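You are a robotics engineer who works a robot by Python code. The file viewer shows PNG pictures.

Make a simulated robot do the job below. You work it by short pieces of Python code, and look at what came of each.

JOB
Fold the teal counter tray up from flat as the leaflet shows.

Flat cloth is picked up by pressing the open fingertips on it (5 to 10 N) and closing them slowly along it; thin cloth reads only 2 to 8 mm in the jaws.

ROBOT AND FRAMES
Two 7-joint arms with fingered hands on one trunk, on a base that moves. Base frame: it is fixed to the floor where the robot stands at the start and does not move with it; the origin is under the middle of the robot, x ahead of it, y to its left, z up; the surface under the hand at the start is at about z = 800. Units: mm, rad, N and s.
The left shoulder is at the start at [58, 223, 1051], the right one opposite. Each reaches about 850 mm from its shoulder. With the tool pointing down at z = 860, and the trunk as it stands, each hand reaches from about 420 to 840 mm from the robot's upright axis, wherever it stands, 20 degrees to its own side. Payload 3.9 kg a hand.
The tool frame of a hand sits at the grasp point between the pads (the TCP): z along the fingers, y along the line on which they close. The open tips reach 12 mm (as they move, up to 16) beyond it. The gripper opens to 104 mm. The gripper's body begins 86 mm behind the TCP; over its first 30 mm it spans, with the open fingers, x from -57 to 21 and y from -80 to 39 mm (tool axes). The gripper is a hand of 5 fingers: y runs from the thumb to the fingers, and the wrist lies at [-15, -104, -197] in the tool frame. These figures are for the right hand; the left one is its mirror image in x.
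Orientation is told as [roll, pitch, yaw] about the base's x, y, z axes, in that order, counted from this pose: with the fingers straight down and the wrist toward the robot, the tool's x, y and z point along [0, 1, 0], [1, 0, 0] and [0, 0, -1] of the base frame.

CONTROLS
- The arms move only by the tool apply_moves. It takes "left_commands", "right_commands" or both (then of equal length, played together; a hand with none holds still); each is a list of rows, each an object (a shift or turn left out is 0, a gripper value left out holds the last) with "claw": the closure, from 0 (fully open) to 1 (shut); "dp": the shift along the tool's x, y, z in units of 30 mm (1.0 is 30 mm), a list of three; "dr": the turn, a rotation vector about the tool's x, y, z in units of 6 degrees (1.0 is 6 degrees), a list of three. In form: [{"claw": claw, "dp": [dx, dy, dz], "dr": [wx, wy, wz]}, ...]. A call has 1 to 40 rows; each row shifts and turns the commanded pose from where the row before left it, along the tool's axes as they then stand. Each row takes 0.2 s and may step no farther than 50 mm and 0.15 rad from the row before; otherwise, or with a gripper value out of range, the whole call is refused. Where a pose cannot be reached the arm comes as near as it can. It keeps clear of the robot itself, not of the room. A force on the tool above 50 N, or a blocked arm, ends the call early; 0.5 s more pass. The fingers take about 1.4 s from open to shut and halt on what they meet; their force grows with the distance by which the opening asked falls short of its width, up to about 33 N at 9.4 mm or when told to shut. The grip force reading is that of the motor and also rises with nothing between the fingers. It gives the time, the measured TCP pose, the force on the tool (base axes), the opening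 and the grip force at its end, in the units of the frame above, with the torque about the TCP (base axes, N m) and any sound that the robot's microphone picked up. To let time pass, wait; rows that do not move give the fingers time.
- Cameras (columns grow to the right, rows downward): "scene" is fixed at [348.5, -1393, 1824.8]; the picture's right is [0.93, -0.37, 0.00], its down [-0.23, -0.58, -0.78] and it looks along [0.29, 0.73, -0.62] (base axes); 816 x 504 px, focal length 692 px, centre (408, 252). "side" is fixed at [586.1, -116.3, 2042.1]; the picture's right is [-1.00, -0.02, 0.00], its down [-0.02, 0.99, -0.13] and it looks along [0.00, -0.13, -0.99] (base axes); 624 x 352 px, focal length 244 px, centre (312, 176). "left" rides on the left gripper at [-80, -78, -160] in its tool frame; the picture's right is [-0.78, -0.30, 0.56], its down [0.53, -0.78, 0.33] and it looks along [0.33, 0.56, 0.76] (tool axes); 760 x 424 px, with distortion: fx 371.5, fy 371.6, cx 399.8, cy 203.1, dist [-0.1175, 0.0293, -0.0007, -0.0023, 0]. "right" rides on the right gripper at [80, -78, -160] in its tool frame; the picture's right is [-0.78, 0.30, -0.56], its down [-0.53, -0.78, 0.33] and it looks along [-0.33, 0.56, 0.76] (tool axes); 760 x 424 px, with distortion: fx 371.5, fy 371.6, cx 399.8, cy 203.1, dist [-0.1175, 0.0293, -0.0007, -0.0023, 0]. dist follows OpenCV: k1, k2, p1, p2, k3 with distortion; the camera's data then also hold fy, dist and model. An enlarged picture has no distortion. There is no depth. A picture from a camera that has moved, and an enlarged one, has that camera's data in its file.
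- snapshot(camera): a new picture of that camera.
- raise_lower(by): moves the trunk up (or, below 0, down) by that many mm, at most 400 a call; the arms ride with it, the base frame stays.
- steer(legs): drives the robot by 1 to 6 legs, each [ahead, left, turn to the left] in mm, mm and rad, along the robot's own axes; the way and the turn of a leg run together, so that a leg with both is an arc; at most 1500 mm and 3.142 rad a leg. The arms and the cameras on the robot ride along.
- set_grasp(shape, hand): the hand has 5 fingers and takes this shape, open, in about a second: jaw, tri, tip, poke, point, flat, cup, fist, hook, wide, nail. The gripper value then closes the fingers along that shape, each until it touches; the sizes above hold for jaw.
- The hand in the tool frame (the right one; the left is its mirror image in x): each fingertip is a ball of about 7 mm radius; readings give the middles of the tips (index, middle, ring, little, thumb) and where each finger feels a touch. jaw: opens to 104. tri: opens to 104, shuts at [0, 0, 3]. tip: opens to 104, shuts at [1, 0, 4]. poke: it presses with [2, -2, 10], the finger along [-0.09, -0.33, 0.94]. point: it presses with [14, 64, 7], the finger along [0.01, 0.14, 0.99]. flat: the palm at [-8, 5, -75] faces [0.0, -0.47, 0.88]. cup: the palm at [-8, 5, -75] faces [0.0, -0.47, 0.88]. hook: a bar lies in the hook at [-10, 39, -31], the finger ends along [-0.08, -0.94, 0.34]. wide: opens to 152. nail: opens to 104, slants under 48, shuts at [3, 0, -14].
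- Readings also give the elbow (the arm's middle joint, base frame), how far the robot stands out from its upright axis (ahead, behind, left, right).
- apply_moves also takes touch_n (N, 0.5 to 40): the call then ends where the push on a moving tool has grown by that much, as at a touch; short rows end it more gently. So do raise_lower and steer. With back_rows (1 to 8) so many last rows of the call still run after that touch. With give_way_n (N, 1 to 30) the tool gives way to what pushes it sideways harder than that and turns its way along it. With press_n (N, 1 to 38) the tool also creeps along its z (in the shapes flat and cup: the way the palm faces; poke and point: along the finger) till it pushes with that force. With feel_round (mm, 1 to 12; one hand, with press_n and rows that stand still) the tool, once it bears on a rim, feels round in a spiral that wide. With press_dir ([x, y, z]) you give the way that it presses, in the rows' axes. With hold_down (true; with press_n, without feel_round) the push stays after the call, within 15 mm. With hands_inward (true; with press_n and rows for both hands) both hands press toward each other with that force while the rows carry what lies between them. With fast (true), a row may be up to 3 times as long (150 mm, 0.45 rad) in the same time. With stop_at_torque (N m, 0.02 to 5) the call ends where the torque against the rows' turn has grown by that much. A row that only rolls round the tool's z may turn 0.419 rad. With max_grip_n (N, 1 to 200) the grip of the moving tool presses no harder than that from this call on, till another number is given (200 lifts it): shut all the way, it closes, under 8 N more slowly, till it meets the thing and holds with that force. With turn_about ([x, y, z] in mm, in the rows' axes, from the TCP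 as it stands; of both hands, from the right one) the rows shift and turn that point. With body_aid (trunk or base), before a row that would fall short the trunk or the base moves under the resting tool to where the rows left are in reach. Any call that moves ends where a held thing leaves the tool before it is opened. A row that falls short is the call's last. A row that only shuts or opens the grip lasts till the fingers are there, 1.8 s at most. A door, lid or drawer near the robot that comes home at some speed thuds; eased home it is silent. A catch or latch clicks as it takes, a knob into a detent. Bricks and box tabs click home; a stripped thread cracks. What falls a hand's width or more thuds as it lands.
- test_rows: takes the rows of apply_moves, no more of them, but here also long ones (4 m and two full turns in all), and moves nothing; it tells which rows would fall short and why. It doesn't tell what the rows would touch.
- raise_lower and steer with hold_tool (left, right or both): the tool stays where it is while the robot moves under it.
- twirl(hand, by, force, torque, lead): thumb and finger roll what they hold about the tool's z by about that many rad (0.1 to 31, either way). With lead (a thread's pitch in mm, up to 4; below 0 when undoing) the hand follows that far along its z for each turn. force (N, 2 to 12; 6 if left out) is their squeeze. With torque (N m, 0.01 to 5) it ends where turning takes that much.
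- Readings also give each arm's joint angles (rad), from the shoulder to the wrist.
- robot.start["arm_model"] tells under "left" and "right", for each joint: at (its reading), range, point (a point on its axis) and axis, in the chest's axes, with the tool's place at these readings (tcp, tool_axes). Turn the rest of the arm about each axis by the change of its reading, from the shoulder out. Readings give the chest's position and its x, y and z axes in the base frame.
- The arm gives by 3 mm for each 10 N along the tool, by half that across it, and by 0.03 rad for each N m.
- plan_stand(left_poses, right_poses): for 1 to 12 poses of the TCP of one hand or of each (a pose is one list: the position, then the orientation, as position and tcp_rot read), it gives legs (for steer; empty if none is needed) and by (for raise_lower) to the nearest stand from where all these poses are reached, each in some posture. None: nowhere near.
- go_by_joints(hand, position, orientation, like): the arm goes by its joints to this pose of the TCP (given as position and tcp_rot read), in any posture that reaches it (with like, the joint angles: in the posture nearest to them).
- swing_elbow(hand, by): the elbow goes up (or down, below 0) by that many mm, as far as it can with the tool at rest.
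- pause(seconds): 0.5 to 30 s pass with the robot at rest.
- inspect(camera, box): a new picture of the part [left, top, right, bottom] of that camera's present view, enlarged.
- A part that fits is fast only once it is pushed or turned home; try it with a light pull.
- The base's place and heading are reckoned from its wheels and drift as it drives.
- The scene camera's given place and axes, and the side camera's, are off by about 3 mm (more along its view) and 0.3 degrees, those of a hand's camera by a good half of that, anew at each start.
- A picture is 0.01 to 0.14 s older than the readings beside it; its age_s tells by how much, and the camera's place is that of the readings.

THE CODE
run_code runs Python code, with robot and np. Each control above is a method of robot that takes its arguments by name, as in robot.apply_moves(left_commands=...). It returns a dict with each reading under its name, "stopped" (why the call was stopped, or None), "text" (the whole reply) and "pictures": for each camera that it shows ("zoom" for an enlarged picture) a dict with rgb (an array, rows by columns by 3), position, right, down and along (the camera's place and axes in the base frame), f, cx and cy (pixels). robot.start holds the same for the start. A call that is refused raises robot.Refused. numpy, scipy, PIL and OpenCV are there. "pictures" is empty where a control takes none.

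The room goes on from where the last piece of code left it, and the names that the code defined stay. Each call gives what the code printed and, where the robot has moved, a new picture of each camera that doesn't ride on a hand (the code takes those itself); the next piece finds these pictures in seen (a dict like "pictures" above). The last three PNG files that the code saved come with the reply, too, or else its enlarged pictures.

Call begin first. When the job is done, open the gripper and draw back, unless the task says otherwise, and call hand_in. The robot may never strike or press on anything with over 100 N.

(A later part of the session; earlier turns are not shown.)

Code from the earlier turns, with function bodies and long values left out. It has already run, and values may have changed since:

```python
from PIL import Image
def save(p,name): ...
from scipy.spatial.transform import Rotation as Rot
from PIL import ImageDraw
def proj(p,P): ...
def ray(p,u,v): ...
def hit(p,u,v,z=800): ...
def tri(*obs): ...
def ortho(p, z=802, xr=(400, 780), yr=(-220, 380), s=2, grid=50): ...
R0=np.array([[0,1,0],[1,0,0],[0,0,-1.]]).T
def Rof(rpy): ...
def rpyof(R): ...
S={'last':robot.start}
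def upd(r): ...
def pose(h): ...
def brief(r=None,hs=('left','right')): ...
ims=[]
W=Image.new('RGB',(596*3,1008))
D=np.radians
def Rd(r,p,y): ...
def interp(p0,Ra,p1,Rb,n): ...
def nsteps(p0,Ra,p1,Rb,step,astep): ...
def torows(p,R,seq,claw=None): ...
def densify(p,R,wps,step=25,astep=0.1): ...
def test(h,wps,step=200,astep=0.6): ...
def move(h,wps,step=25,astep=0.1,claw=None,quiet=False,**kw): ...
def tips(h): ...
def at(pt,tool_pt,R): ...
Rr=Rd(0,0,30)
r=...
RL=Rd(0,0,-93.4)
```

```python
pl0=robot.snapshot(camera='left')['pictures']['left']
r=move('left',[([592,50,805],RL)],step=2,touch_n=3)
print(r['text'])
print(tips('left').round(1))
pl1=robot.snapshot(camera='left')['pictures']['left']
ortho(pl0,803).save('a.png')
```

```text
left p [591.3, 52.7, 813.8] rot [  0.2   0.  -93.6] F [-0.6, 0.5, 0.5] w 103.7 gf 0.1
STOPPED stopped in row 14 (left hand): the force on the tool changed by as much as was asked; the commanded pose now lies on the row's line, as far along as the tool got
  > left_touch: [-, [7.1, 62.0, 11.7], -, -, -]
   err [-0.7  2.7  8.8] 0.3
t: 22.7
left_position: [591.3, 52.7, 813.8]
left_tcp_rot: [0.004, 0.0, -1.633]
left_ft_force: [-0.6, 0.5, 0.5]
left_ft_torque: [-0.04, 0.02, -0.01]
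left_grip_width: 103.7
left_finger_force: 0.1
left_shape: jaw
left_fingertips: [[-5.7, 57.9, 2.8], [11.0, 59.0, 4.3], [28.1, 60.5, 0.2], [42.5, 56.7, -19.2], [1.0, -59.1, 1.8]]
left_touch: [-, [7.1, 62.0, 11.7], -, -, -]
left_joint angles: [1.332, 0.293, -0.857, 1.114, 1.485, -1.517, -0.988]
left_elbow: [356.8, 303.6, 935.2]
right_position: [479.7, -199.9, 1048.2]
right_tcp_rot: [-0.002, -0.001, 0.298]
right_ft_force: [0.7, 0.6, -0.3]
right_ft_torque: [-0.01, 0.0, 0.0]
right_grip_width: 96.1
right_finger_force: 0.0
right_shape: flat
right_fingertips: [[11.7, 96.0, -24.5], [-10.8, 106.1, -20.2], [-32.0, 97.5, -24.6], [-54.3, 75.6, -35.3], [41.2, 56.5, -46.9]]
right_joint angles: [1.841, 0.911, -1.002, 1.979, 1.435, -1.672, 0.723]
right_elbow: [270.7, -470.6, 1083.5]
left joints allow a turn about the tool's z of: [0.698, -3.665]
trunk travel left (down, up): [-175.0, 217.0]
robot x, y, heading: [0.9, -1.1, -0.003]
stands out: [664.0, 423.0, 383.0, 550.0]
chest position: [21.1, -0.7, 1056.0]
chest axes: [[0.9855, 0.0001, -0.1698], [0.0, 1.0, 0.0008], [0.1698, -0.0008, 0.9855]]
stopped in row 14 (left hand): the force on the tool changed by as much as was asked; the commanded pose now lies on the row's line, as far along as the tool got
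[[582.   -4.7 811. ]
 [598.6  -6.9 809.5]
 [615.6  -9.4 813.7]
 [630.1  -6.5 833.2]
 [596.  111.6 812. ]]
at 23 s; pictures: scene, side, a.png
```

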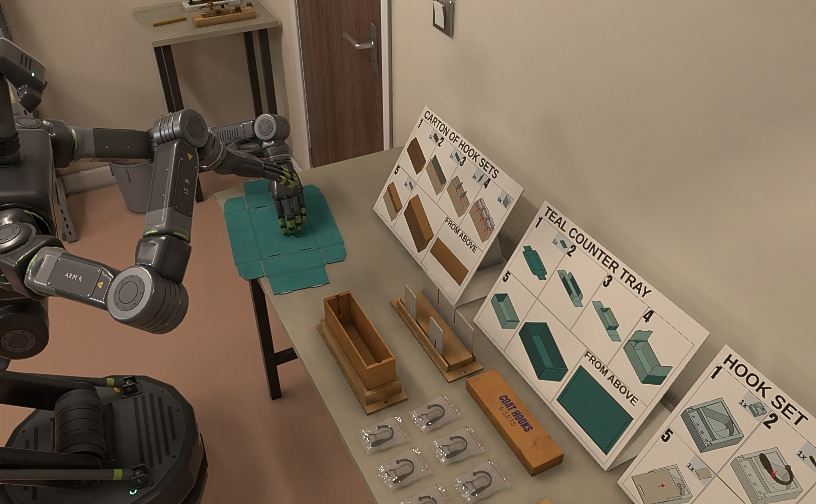

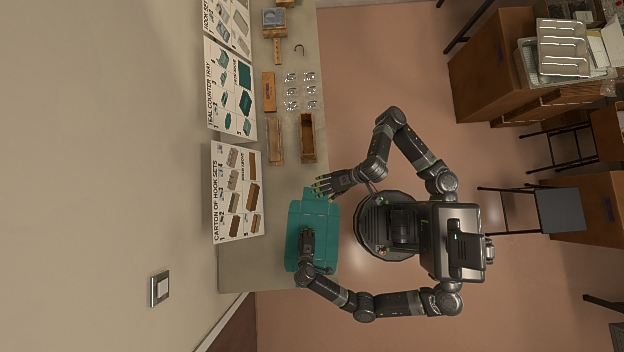

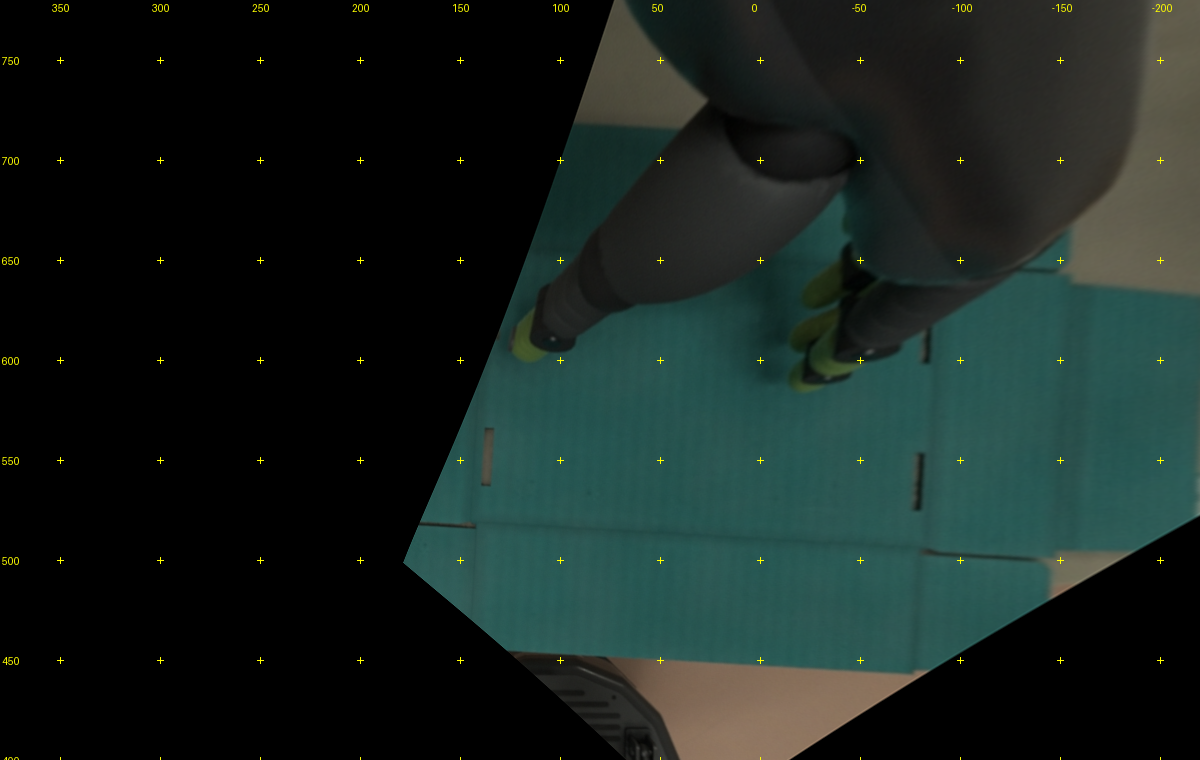

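```python
Z0=[{'dp':[0,0,0]}]
r=upd(robot.apply_moves(left_commands=Z0*6,press_n=12,hold_down=True)); brief(r)
C=np.array([583.0,27.0,801.0]); psi=D(-3.37)
def B(v,u,z,C_=None,psi_=None):
    c=C if C_ is None else C_; a=psi if psi_ is None else psi_
    return c+np.array([v*np.cos(a)-u*np.sin(a), v*np.sin(a)+u*np.cos(a), z])
MT=np.array([-10.8,106.1,-20.2])
RR=Rd(0,-10,-3)
w=[(at([440,-55,930],MT,RR),RR),(at([415,-52,830],MT,RR),RR),(at([415,-52,778],MT,RR),RR),(at([457,-52,778],MT,RR),RR),(at([457,-52,820],MT,RR),RR),(at([520,-52,850],MT,RR),RR)]
print(test('right',w))
```

```text
left p [592.0, 51.8, 813.6] rot [  0.7  -1.4 -93.5] F [-0.5, 2.8, 13.4] w 104.0 gf 0.0
right p [479.4, -200.1, 1050.1] rot [-0.1 -0.2 17.1] F [0.1, -0.6, 0.1] w 96.1 gf 0.1
  > left_touch: [-, [7.5, 61.2, 12.5], -, -, [-0.3, -60.1, 8.7]]
right hand would fall short: row 2, 3, 4 (row 2: joint 4 at its end (1 is at the shoulder); short by 56.0 mm and 0.087 rad; another posture of the arm reaches the last pose; with body_aid the robot looks for a place from which the rows are in reach)
right fingertips at the last pose, as now bent (base frame): [[511.0, -29.0, 853.0], [520.0, -52.0, 850.0], [511.0, -73.0, 852.0], [486.0, -94.0, 860.0], [469.0, 3.0, 867.0]]
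at 24 s; pictures: scene, side
```

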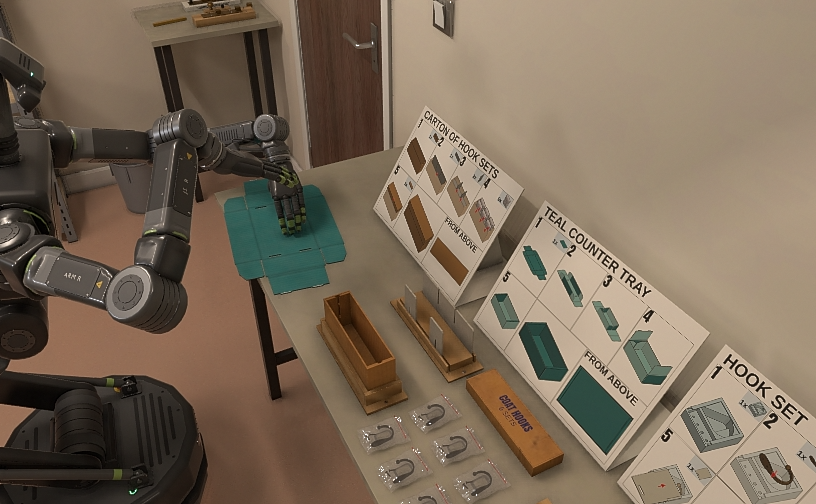

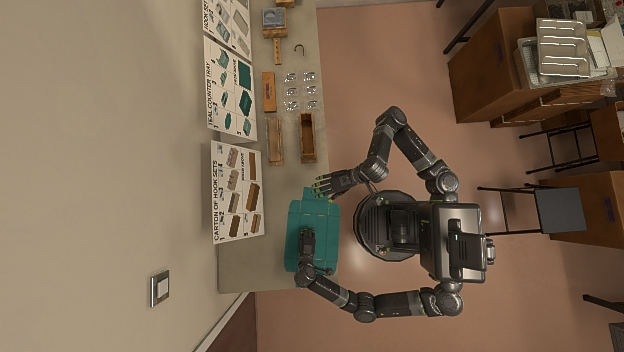

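```python
for pit,yw in [(0,-3),(0,-15),(5,-3),(-5,-15)]:
    RR=Rd(0,pit,yw)
    w=[(at([440,-55,930],MT,RR),RR),(at([430,-52,830],MT,RR),RR),(at([430,-52,778],MT,RR),RR),(at([457,-52,778],MT,RR),RR),(at([457,-52,820],MT,RR),RR),(at([520,-52,850],MT,RR),RR)]
    print(pit,yw,test('right',w).split('\n')[0])
```

```text
0 -3 every row is in reach
0 -15 every row is in reach
5 -3 every row is in reach
-5 -15 every row is in reach
at 24 s; pictures: scene, side
```

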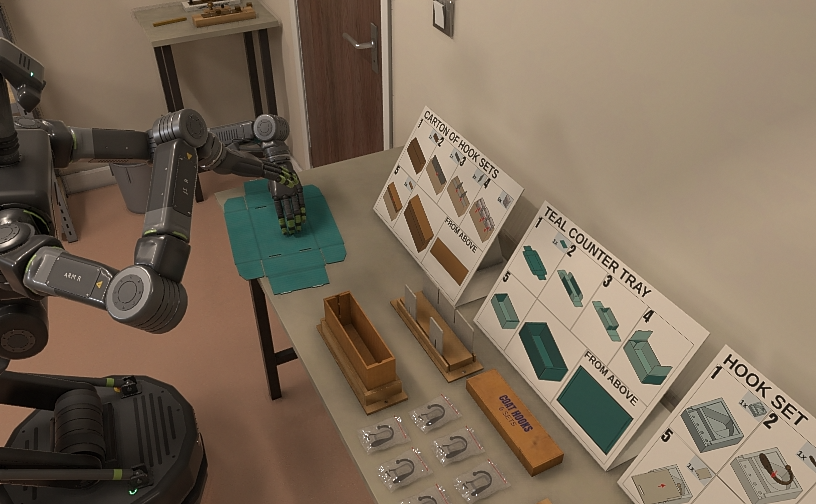

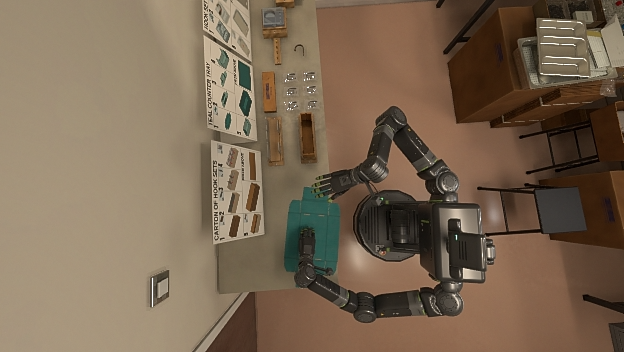

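```python
RR=Rd(0,0,-5)
move('right',[(at([440,-55,930],MT,RR),RR),(at([430,-52,830],MT,RR),RR)])
move('right',[(at([430,-52,776],MT,RR),RR)],step=8)
brief(); print(tips('right').round(1))
def views(box=(205,150,365,310),cams=('left','right')):
    out={}
    out['z']=robot.inspect(camera='scene',box=list(box))['pictures']['zoom']; save(out['z'],'a.png')
    ims=[]
    for c in cams:
        out[c]=robot.snapshot(camera=c)['pictures'][c]; ims.append(out[c]['rgb'])
    if ims: Image.fromarray(np.concatenate(ims,1)).save('b.png')
    return out
V=views()
```

```text
right p [325.1, -31.9, 809.9] rot [ 0.   0.3 -5. ] F [0.1, -0.2, 0.1] w 96.1 gf 0.0
  > left_touch: [-, [8.0, 62.3, 11.9], -, -, [-3.4, -60.9, 9.0]]
   err [-0.1  0.1  0.1] 0.3
right p [326.2, -32.9, 756.5] rot [-0.3  0.1 -5. ] F [0.4, 0.6, 0.0] w 96.1 gf 0.0
  > left_touch: [-, [7.3, 61.9, 10.7], -, -, [-4.1, -62.0, 7.9]]
   err [ 1.  -0.9  0.7] 0.4
left p [591.7, 51.6, 811.8] rot [  0.6  -1.  -93.6] F [0.3, 1.1, 10.8] w 93.3 gf 0.0
right p [326.2, -32.9, 756.5] rot [-0.3  0.1 -5. ] F [0.4, 0.6, 0.0] w 96.1 gf 0.0
  > left_touch: [-, [7.3, 61.9, 10.7], -, -, [-4.1, -62.0, 7.9]]
[[422.9 -29.5 780.8]
 [431.  -52.9 776.7]
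 [420.5 -73.2 781.2]
 [396.8 -93.4 792. ]
 [386.2   3.5 803.1]]
at 31 s; pictures: scene, side, a.png, b.png
```

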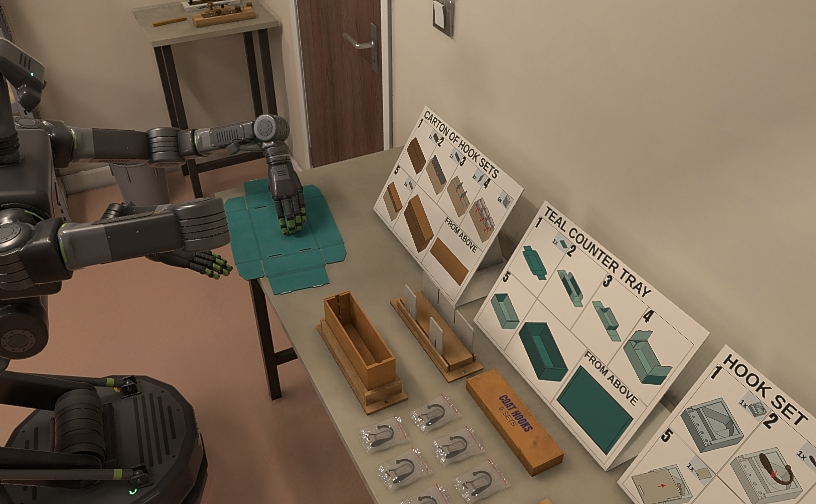

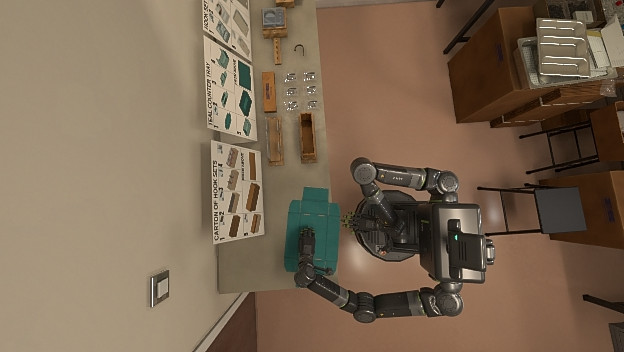

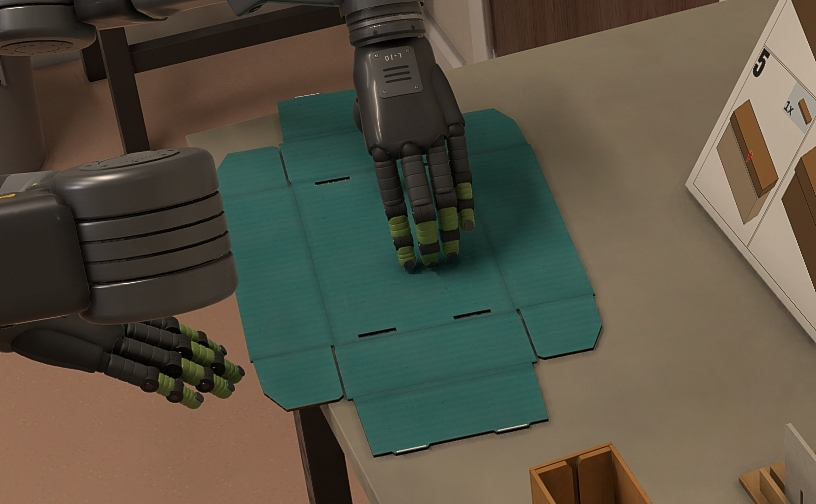

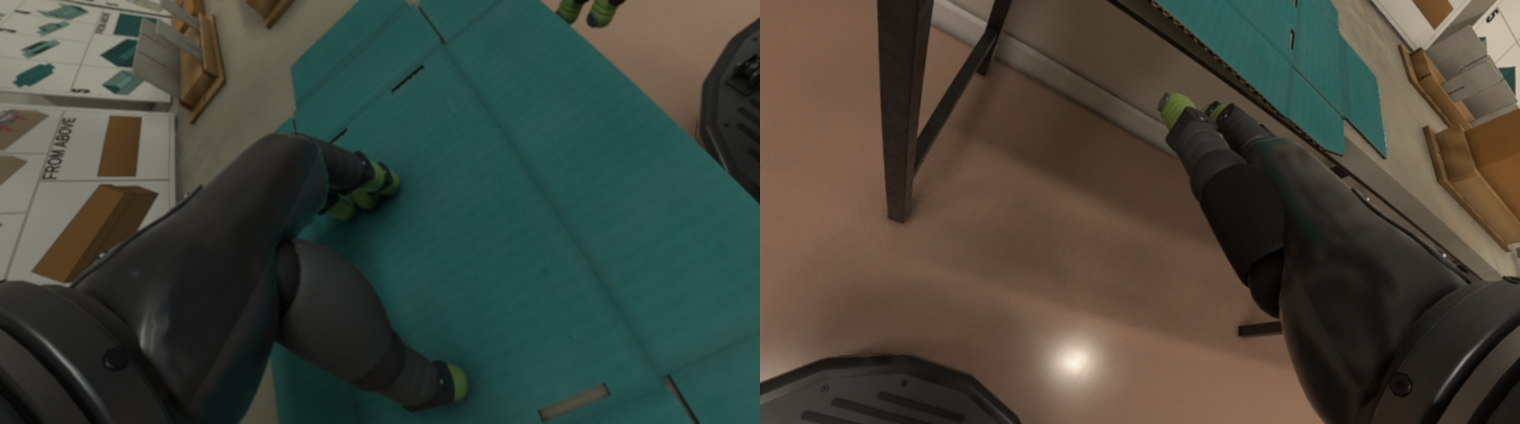

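```python
def nearpt(th,rad=47,off=8.5,u=-75):
    t=D(th); return B(-69-rad*np.cos(t)-off*np.sin(t),u,rad*np.sin(t)-off*np.cos(t))
print(nearpt(0),nearpt(45),nearpt(90))
move('right',[(at([459,-43,778],MT,RR),RR)],step=5)
for th in [0,15,30,50]:
    move('right',[(at(nearpt(th),MT,RR),RR)],step=4)
brief(); print(S['last']['left_fingertips'])
V=views()
```

```text
[462.79181709 -41.05139794 792.5       ] [470.53397936 -41.50729917 828.22361108] [501.22524073 -43.31456994 848.        ]
right p [353.7, -21.8, 758.3] rot [ 0.2 -0.2 -5. ] F [-2.1, -0.1, -1.5] w 96.1 gf 0.0
  > left_touch: [-, [7.9, 61.7, 11.0], -, -, [-4.2, -61.8, 7.5]]
  > right_touch: [-, [-11.9, 93.3, -43.0], -, -, -]
   err [-0.5  1.2  0.5] 0.2
right p [356.4, -22.0, 770.3] rot [ 0.2  0.2 -5.2] F [-3.5, -1.2, -2.7] w 0.0 gf 0.1
  > left_touch: [-, [7.5, 62.4, 11.6], -, -, [0.9, -58.5, 9.0]]
  > right_touch: [-, [-10.5, 93.0, -42.7], -, -, -]
   err [-1.6 -1.  -2. ] 0.4
right p [359.2, -18.8, 785.8] rot [ 0.3  0.1 -5. ] F [-2.2, -1.6, -3.3] w 0.0 gf 0.1
  > left_touch: [-, [6.7, 63.0, 10.5], -, -, [-4.1, -61.2, 8.3]]
  > right_touch: [-, [-10.1, 94.6, -40.3], -, -, -]
   err [1.8 2.2 1. ] 0.4
right p [361.0, -23.1, 795.4] rot [-0.2  0.2 -4.7] F [-2.0, -0.2, -3.6] w 0.0 gf 0.1
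  > left_touch: [-, [7.2, 62.5, 10.9], -, -, [-4.1, -62.9, 7.7]]
  > right_touch: [-, [-8.8, 96.8, -42.4], -, -, -]
   err [ 0.9 -1.9 -1.5] 0.4
right p [368.2, -21.2, 811.1] rot [-0.2 -0.1 -5.2] F [-3.2, 0.4, -4.6] w 0.0 gf 0.1
  > left_touch: [-, [7.3, 62.4, 11.5], -, -, [-4.7, -63.6, 7.9]]
  > right_touch: [-, [-9.7, 97.2, -39.0], -, -, -]
   err [-0.1  0.4 -0.2] 0.3
left p [591.9, 52.1, 817.0] rot [  0.9  -1.1 -92.9] F [4.1, -1.6, 13.1] w 94.3 gf 0.1
right p [368.2, -21.2, 811.1] rot [-0.2 -0.1 -5.2] F [-3.2, 0.4, -4.6] w 0.0 gf 0.1
  > left_touch: [-, [7.3, 62.4, 11.5], -, -, [-4.7, -63.6, 7.9]]
  > right_touch: [-, [-9.7, 97.2, -39.0], -, -, -]
[[-5.7, 57.9, 2.8], [11.1, 59.1, 3.5], [28.1, 60.5, 0.2], [42.5, 56.7, -19.2], [0.4, -57.0, 1.2]]
at 41 s; pictures: scene, side, a.png, b.png
```

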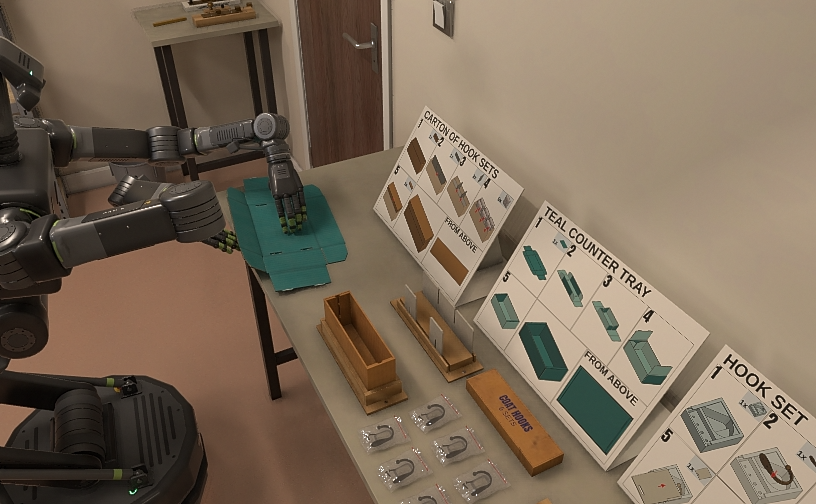

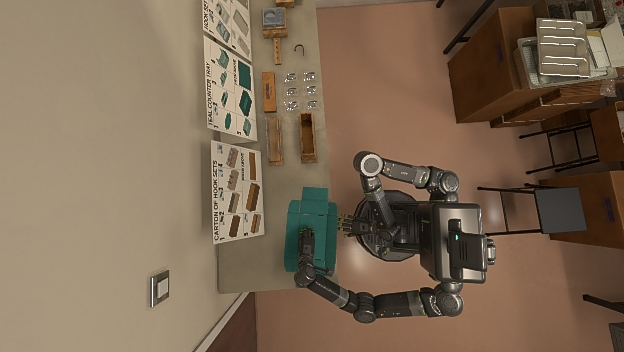

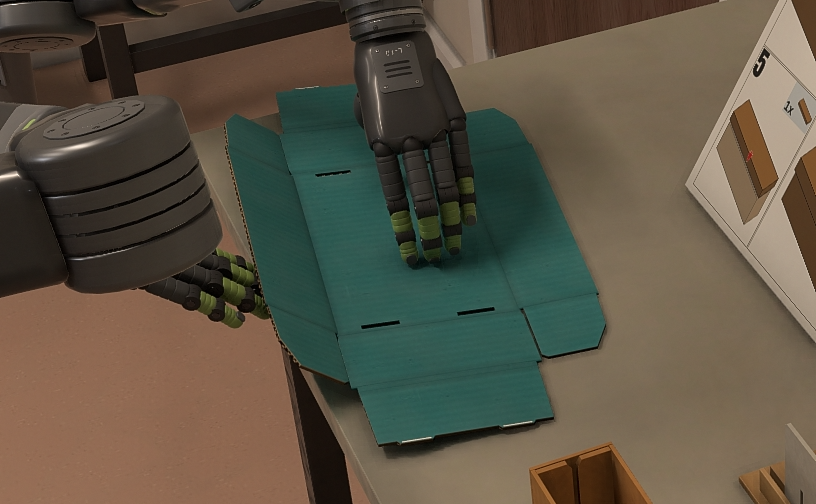

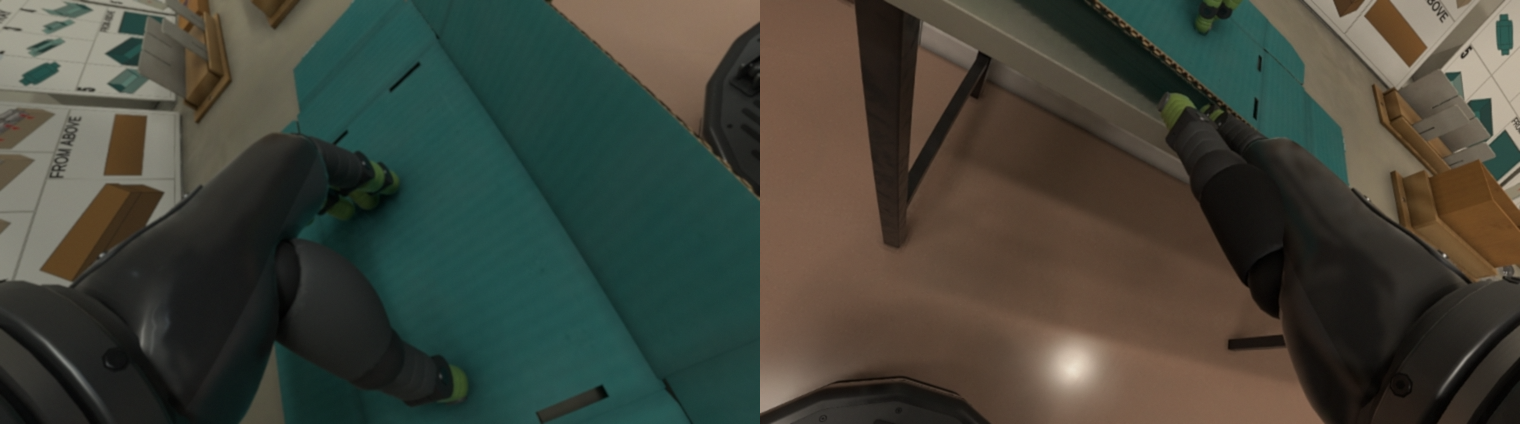

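```python
r=upd(robot.apply_moves(left_commands=Z0*8,press_n=22,hold_down=True)); brief(r); print(r['left_fingertips'])
for th in [65,80]:
    move('right',[(at(nearpt(th,rad=49),MT,RR),RR)],step=3)
    brief(hs=('left',))
V=views()
```

```text
left p [592.4, 52.0, 813.1] rot [  1.   -1.5 -93.2] F [1.9, 0.9, 21.7] w 93.1 gf 0.0
right p [365.9, -21.1, 812.7] rot [-0.2 -0.2 -5.2] F [-2.0, -0.8, -3.2] w 0.0 gf 0.1
  > left_touch: [-, [7.1, 61.8, 11.8], -, -, [-5.2, -62.5, 9.2]]
  > right_touch: [-, [-10.2, 102.9, -34.6], -, -, -]
[[-5.7, 57.9, 2.8], [10.8, 60.2, 4.3], [28.1, 60.5, 0.2], [42.5, 56.7, -19.2], [-1.5, -56.4, 0.0]]
right p [377.9, -21.2, 822.8] rot [-0.1 -0.3 -5.2] F [-3.0, -0.1, -3.4] w 95.9 gf 0.1
  > left_touch: [-, [6.9, 62.0, 10.5], -, -, [-4.5, -63.3, 7.8]]
  > right_touch: [-, [-8.5, 109.3, -23.1], -, -, -]
   err [1.3 0.9 1.2] 0.3
left p [591.3, 52.6, 813.2] rot [  1.   -1.3 -93. ] F [1.0, 1.3, 22.3] w 93.0 gf 0.0
  > left_touch: [-, [6.9, 62.0, 10.5], -, -, [-4.5, -63.3, 7.8]]
  > right_touch: [-, [-8.5, 109.3, -23.1], -, -, -]
right p [386.9, -23.4, 825.7] rot [-0.1  0.2 -4.6] F [-3.9, 0.8, -2.3] w 95.9 gf 0.1
  > left_touch: [-, [8.1, 62.1, 11.4], -, -, [-4.9, -62.0, 8.0]]
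  > right_touch: [-, [-6.2, 113.0, -17.9], -, -, -]
   err [-1.2 -0.6 -1.9] 0.5
left p [591.2, 52.5, 813.2] rot [  1.   -1.5 -92.9] F [1.4, 1.7, 22.4] w 93.0 gf 0.0
  > left_touch: [-, [8.1, 62.1, 11.4], -, -, [-4.9, -62.0, 8.0]]
  > right_touch: [-, [-6.2, 113.0, -17.9], -, -, -]
at 48 s; pictures: scene, side, a.png, b.png
```

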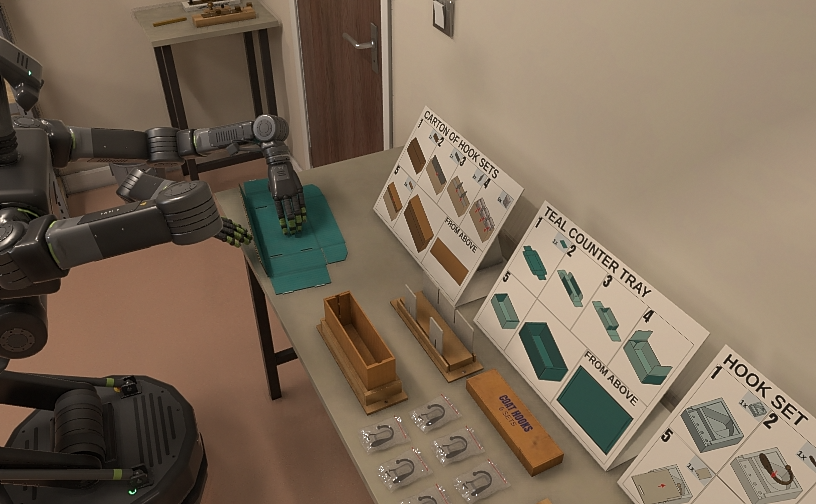

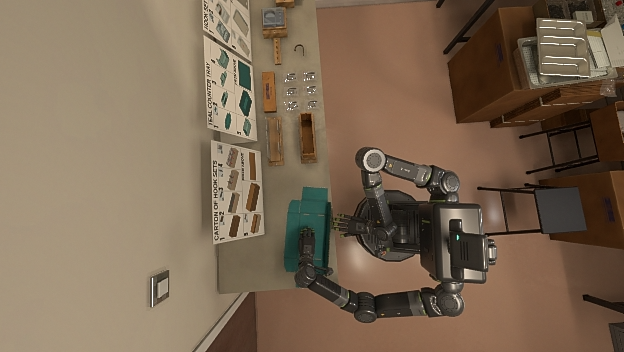

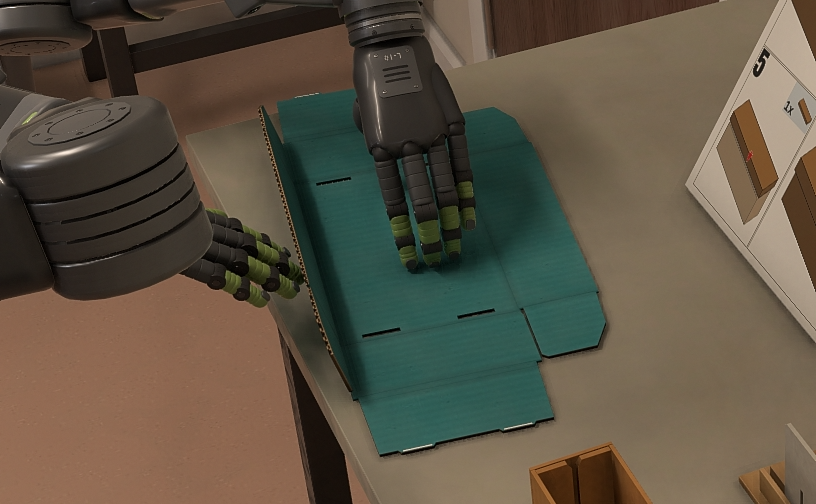

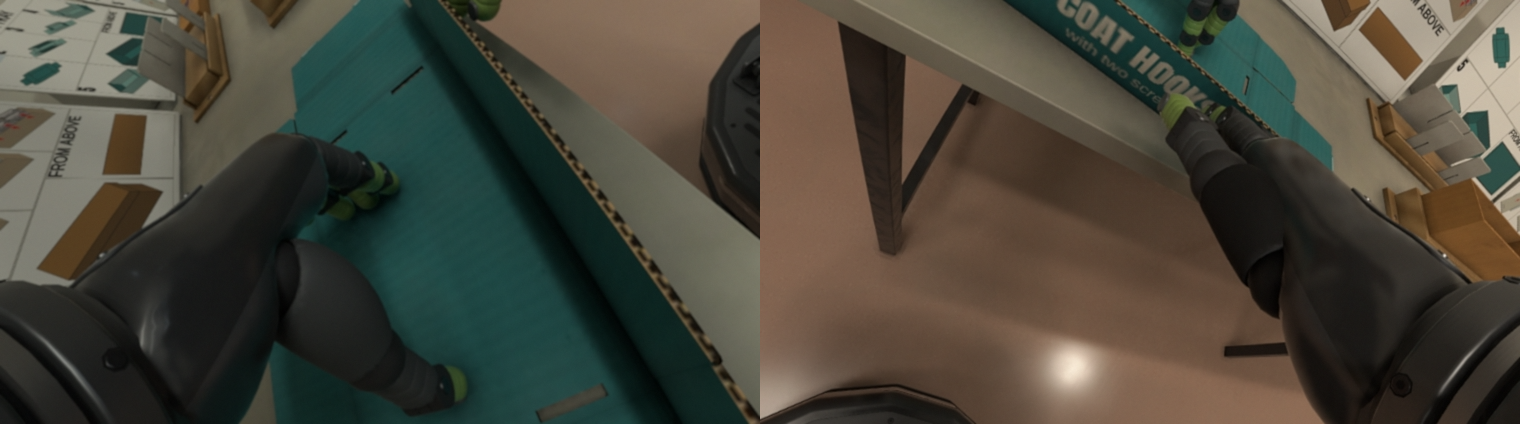

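```python
for th in [92,105]:
    move('right',[(at(nearpt(th,rad=48),MT,RR),RR)],step=3,quiet=True)
brief()
V1=views()
move('right',[(at(nearpt(60,rad=48,off=20),MT,RR),RR)],step=6)
upd(robot.pause(seconds=1.5))
V2=views()
HV,HU,WH=69.0,111.2,62.0
def model(st):
    # st: cx,cy,psi(deg), wn,wf (wall angles), ears eNL,eNR,eFL,eFR, ends L=(a,b,c), R=(a,b,c)
    c=np.array([st['cx'],st['cy'],st.get('cz',801.3)]); a=D(st['psi']); P={}
    f=lambda pts:np.array([B(p[0],p[1],p[2],c,a) for p in pts])
    P['base']=f([(-HV,-HU,0),(HV,-HU,0),(HV,HU,0),(-HV,HU,0)])
    for nm,s in (('N',-1),('F',1)):
        t=D(st['w'+nm]); d=np.array([s*np.cos(t),0,np.sin(t)]); n=np.array([-s*np.sin(t),0,np.cos(t)]); o=np.array([s*HV,0,0]); U=np.array([0,1.,0])
        L=HU-2
        P['w'+nm]=f([o-L*U,o+L*U,o+L*U+WH*d,o-L*U+WH*d])
        for en,q in (('L',1),('R',-1)):
            e=D(st['e'+nm+en]); g=q*U*np.cos(e)+n*np.sin(e); h=o+q*L*U
            P['e'+nm+en]=f([h+3*d,h+3*d+58*g,h+8*d+63.5*g,h+46*d+63.5*g,h+60*d+39*g,h+60*d])
    for en,q in (('L',1),('R',-1)):
        o=np.array([0,q*HU,0.]); t=0; X=np.array([1.,0,0])
        for k,(ln,w0,w1) in enumerate([(63,70,70),(7,66.5,66.5),(61,66.5,63)]):
            t+=D(st[en][k]); d=np.array([0,q*np.cos(t),np.sin(t)])
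            P[en+str(k)]=f([o-w0*X,o+w0*X,o+w1*X+ln*d,o-w1*X+ln*d]); o=o+ln*d
        for s in (-1,1):
            P['slot'+en+str(s)]=f([(s*22,q*103,1),(s*50,q*103,1),(s*50,q*107.5,1),(s*22,q*107.5,1)])
    return P
def overlay(p,st,sc=1,col=(255,255,0)):
    im=Image.fromarray(p['rgb'])
    if sc!=1: im=im.resize((int(im.width*sc),int(im.height*sc)),Image.BICUBIC)
    d=ImageDraw.Draw(im)
    for k,pts in model(st).items():
        for i in range(len(pts)):
            a,b=pts[i],pts[(i+1)%len(pts)]
            Q=a+np.linspace(0,1,12)[:,None]*(b-a)
            dd=Q-p['position']; z=dd@p['along']
            ok=(z>10)&(np.hypot(dd@p['right'],dd@p['down'])<1.45*z)
            if ok.sum()>1: d.line([tuple(x) for x in (proj(p,Q[ok])*sc)],fill=col,width=1)
    return im
def cat(ims,name,cols=2):
    w=max(i.width for i in ims); h=max(i.height for i in ims); rows=(len(ims)+cols-1)//cols
    W=Image.new('RGB',(w*min(cols,len(ims)),h*rows))
    for i,im in enumerate(ims): W.paste(im,((i%cols)*w,(i//cols)*h))
    W.save(name)
st=dict(cx=583,cy=27,psi=-3.37,wN=105,wF=0,eNL=0,eNR=0,eFL=0,eFR=0,L=[0,0,0],R=[0,0,0])
st2=dict(st,wN=80)
cat([overlay(V1['left'],st),overlay(V1['right'],st),overlay(V2['left'],st2),overlay(V2['right'],st2)],'b.png')
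```

```text
left p [591.3, 52.7, 813.4] rot [  1.   -1.5 -92.8] F [1.0, 1.7, 23.0] w 92.8 gf 0.1
right p [409.3, -25.3, 829.5] rot [ 0.1 -0.2 -5.1] F [-2.6, 0.6, 0.7] w 95.9 gf 0.1
  > left_touch: [-, [6.7, 61.6, 12.3], -, -, [-4.3, -62.9, 8.8]]
  > right_touch: [-, [-5.7, 115.3, -20.7], -, -, -]
right p [363.7, -20.6, 814.2] rot [ 0.3  0.1 -4.9] F [-0.7, 0.1, -0.5] w 95.9 gf 0.1
  > left_touch: [-, [7.1, 61.7, 11.4], -, -, [-4.4, -62.8, 7.5]]
   err [-0.   0.8  1.8] 0.3
at 59 s; pictures: scene, side, a.png, b.png
```

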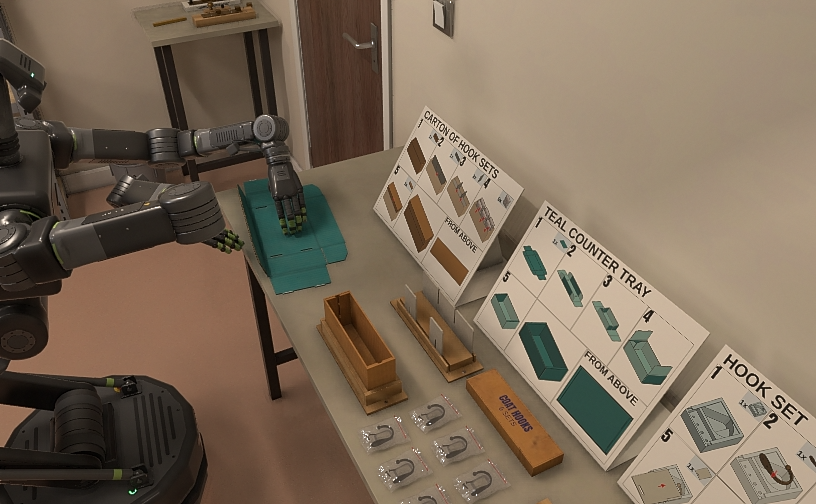

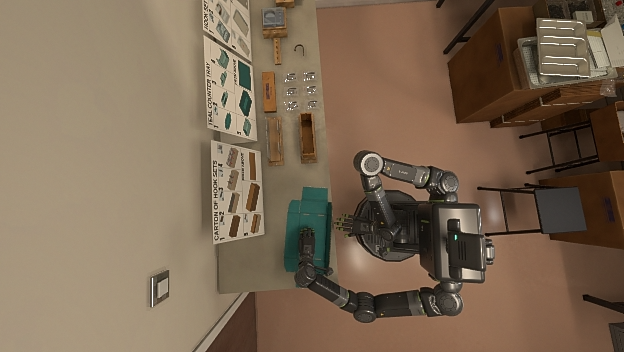

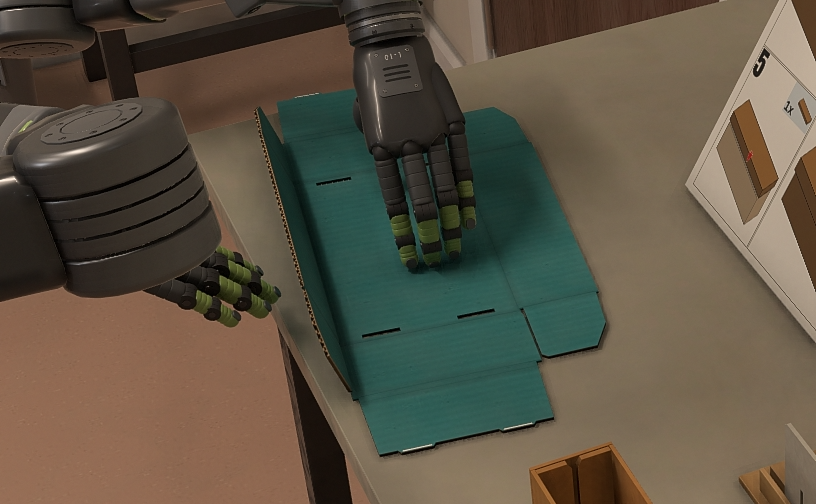

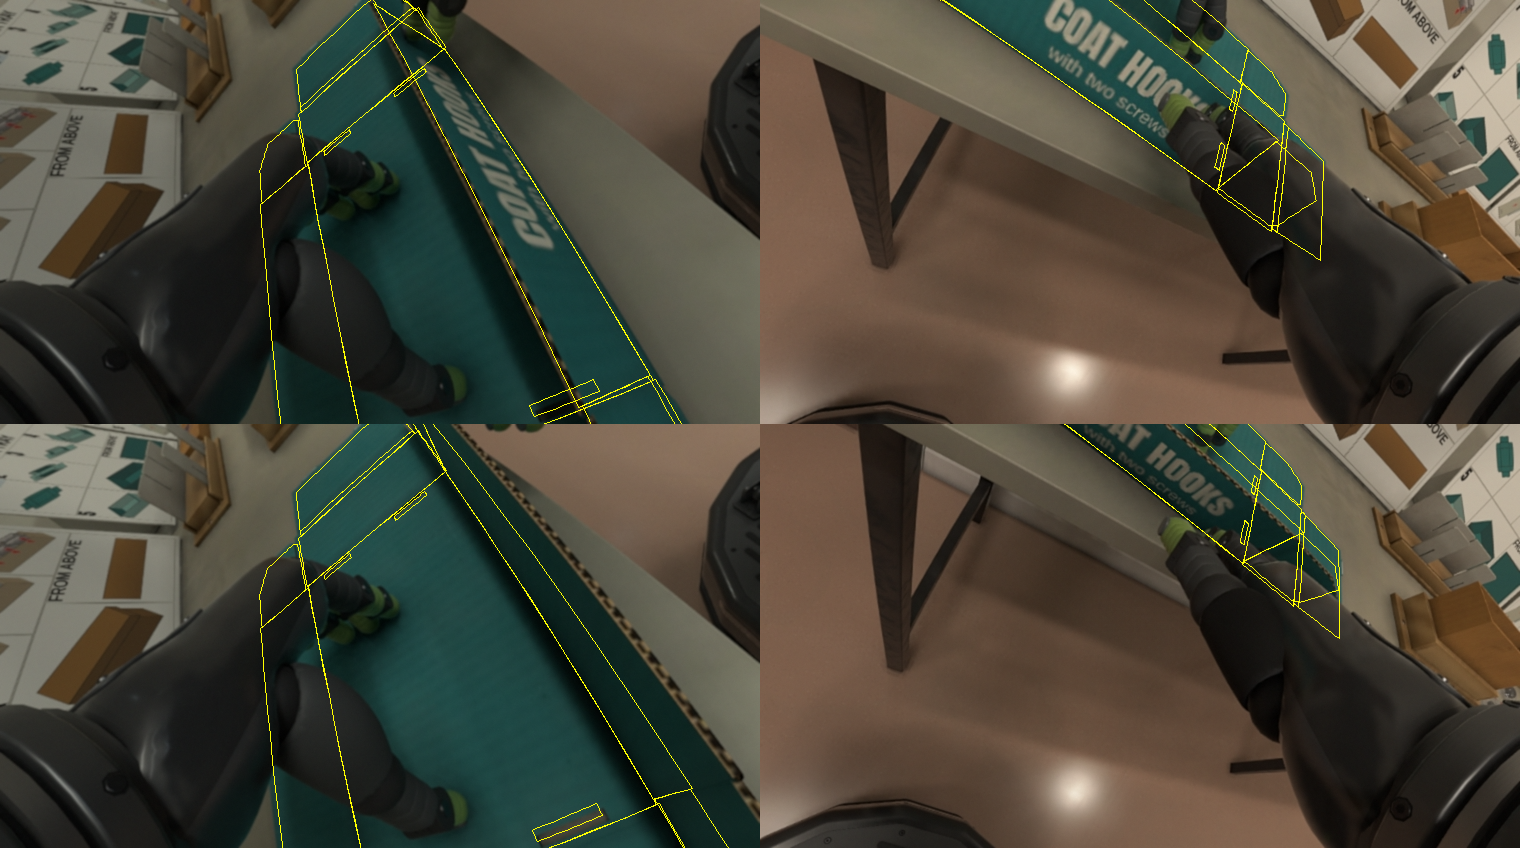

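```python
def fitang(p,uv,fn,rng):
    best=min(rng,key=lambda a:np.linalg.norm(proj(p,fn(a))-uv)); return best,np.linalg.norm(proj(p,fn(best))-uv).round(1)
print(fitang(V2['left'],np.array([738,354]),lambda a:model(dict(st,wN=a))['wN'][2],range(40,140)))
print(fitang(V1['left'],np.array([574,380]),lambda a:model(dict(st,wN=a))['wN'][2],range(40,140)))
move('right',[(at(nearpt(th,rad=48,off=9.5),MT,RR),RR) for th in [70,85,100,110,120,127]],step=4)
brief()
V1=views()
move('right',[(at(nearpt(100,rad=48,off=10),MT,RR),RR),(at(nearpt(70,rad=48,off=20),MT,RR),RR)],step=6)
upd(robot.pause(seconds=1.5))
V2=views()
st=dict(st,wN=127);st2=dict(st,wN=90)
cat([overlay(V1['left'],st),overlay(V1['right'],st),overlay(V2['left'],st2),overlay(V2['right'],st2)],'b.png')
```

```text
(71, np.float64(8.7))
(104, np.float64(27.4))
right p [426.4, -24.3, 824.8] rot [-0.2 -0.2 -4.7] F [-3.1, -0.2, 1.8] w 95.9 gf 0.0
  > left_touch: [-, [6.9, 62.0, 10.7], -, -, [-3.9, -63.4, 7.8]]
  > right_touch: [-, [-7.5, 117.1, -22.8], -, -, -]
   err [ 0.2  0.8 -0.1] 0.4
left p [592.5, 50.4, 812.3] rot [  1.   -1.4 -92.9] F [0.6, 0.8, 21.1] w 93.8 gf 0.0
right p [426.4, -24.3, 824.8] rot [-0.2 -0.2 -4.7] F [-3.1, -0.2, 1.8] w 95.9 gf 0.0
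  > left_touch: [-, [6.9, 62.0, 10.7], -, -, [-3.9, -63.4, 7.8]]
  > right_touch: [-, [-7.5, 117.1, -22.8], -, -, -]
right p [371.7, -22.1, 819.5] rot [-0.2  0.2 -5.2] F [-0.9, 0.6, -0.1] w 95.9 gf 0.1
  > left_touch: [-, [6.8, 61.8, 11.0], -, -, [-3.7, -62.4, 7.8]]
   err [ 1.9 -0.4  0.4] 0.3
at 71 s; pictures: scene, side, a.png, b.png
```

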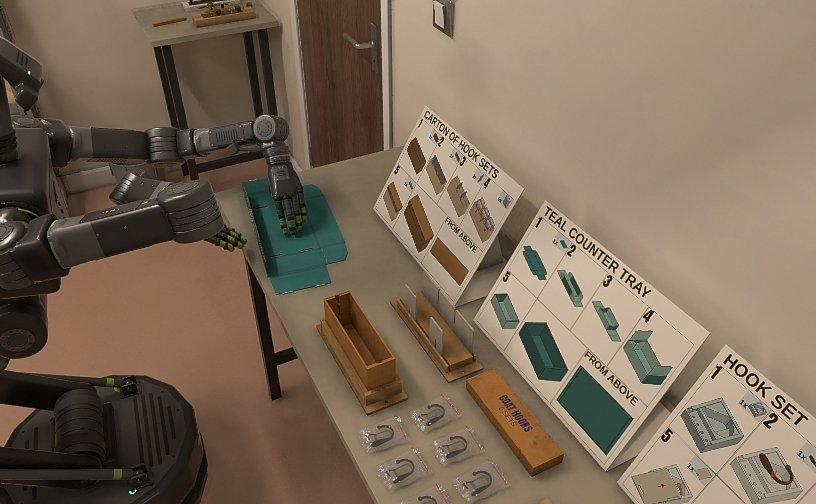

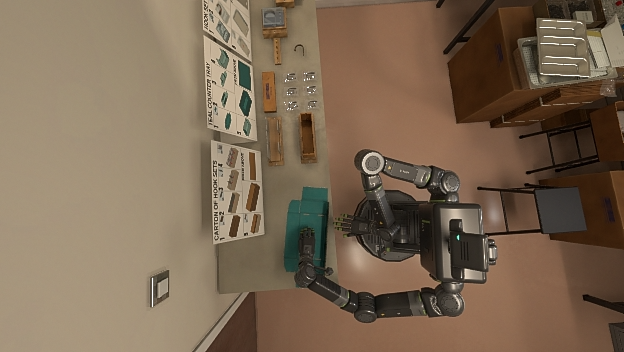

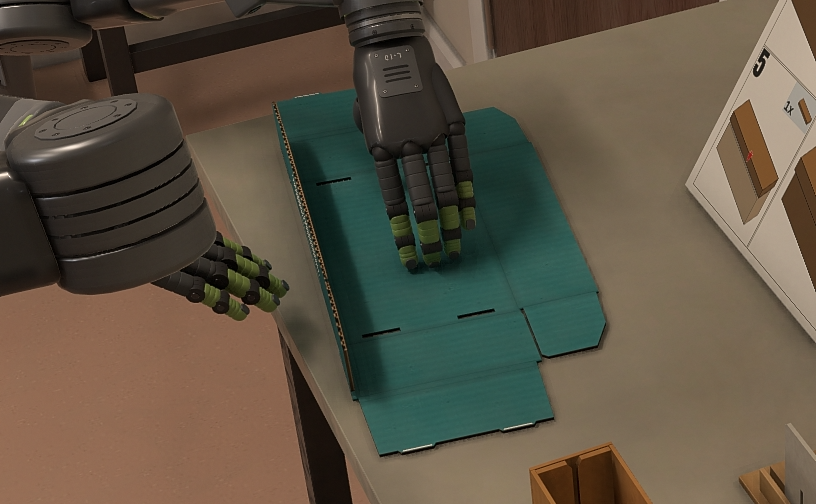

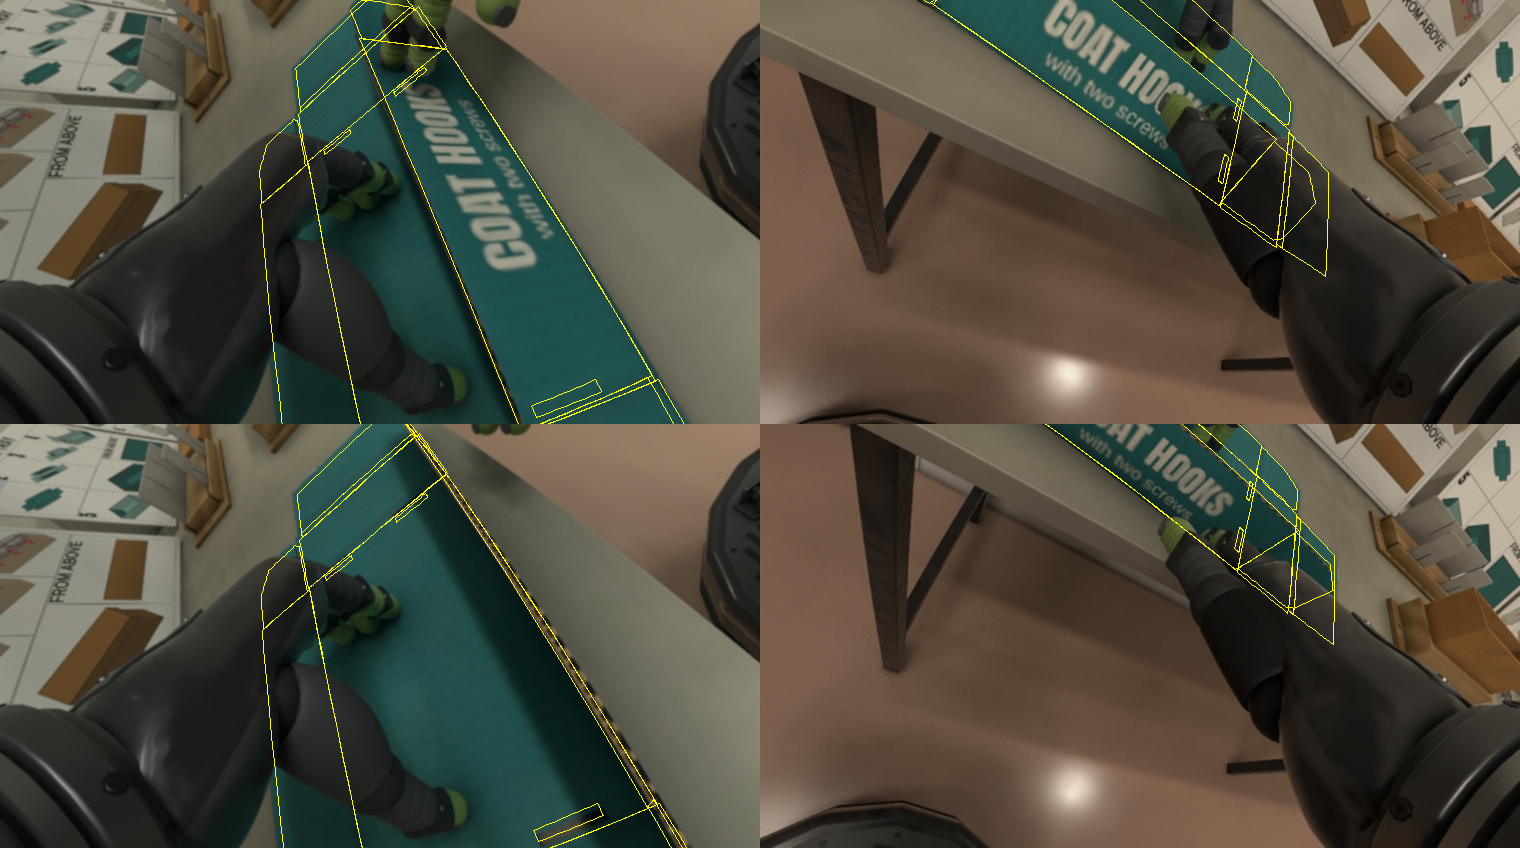

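```python
p,R=pose('left')
move('left',[(p+[0,0,15],RL)],step=5,quiet=True)
move('left',[(p+[0,0,110],RL),([560,260,960],Rd(0,0,-70))])
p,R=pose('right')
move('right',[(p+[0,0,110],R)],quiet=True)
upd(robot.set_grasp(shape='jaw',hand='right'))
move('right',[([500,0,950],Rd(0,0,-3))],claw=0.45)
pl=robot.snapshot(camera='left')['pictures']['left']; pr=robot.snapshot(camera='right')['pictures']['right']
st=dict(st,wN=89)
cat([overlay(pl,st),overlay(pr,st)],'a.png')
def G(c,a,v,u=0,z=845): 
    q=B(v,u,0,np.array([c[0],c[1],0.]),D(a)); q[2]=z; return q
w=[(G((583,27),-3.4,-69,8),Rd(0,0,-3.4)),(G((548,95),-3.4,-69,8),Rd(0,0,-3.4))]+[(G((548,95),a,-69,8),Rd(0,0,a)) for a in (25,55,86.6)]
print(test('right',w))
w=[(G((548,95),86.6,-69,0,950),Rd(0,0,-93.4))]+[(G((548,95),a,-69,0),Rd(0,0,a-180)) for a in (86.6,115,145,176.6)]+[(G((583,27),176.6,-69,0),Rd(0,0,-3.4))]
print(test('left',w))
```

```text
left p [557.4, 259.3, 962.6] rot [ -0.3   0.7 -70.1] F [0.3, -0.5, -0.5] w 103.8 gf 0.1
   err [-2.6 -0.7  2.6] 0.8
right p [499.1, 0.1, 951.9] rot [-0.1  0.4 -2.8] F [1.0, -0.5, 0.1] w 57.4 gf 0.0
   err [-0.9  0.1  1.9] 0.5
every row is in reach
right fingertips at the last pose, as now bent (base frame): [[533.0, 62.0, 840.0], [550.0, 61.0, 841.0], [567.0, 60.0, 845.0], [582.0, 61.0, 857.0], [535.0, -10.0, 841.0]]
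left hand would fall short: row 7 (row 7: the arm would meet the other arm; short by 12.0 mm and 0.0 rad; the last pose is in reach with the trunk moved by -50.0 mm; with body_aid the robot looks for a place from which the rows are in reach)
left fingertips at the last pose, as now bent (base frame): [[711.0, 14.0, 842.0], [712.0, 31.0, 841.0], [715.0, 48.0, 845.0], [713.0, 63.0, 864.0], [595.0, 27.0, 843.0]]
at 83 s; pictures: scene, side, a.png
```

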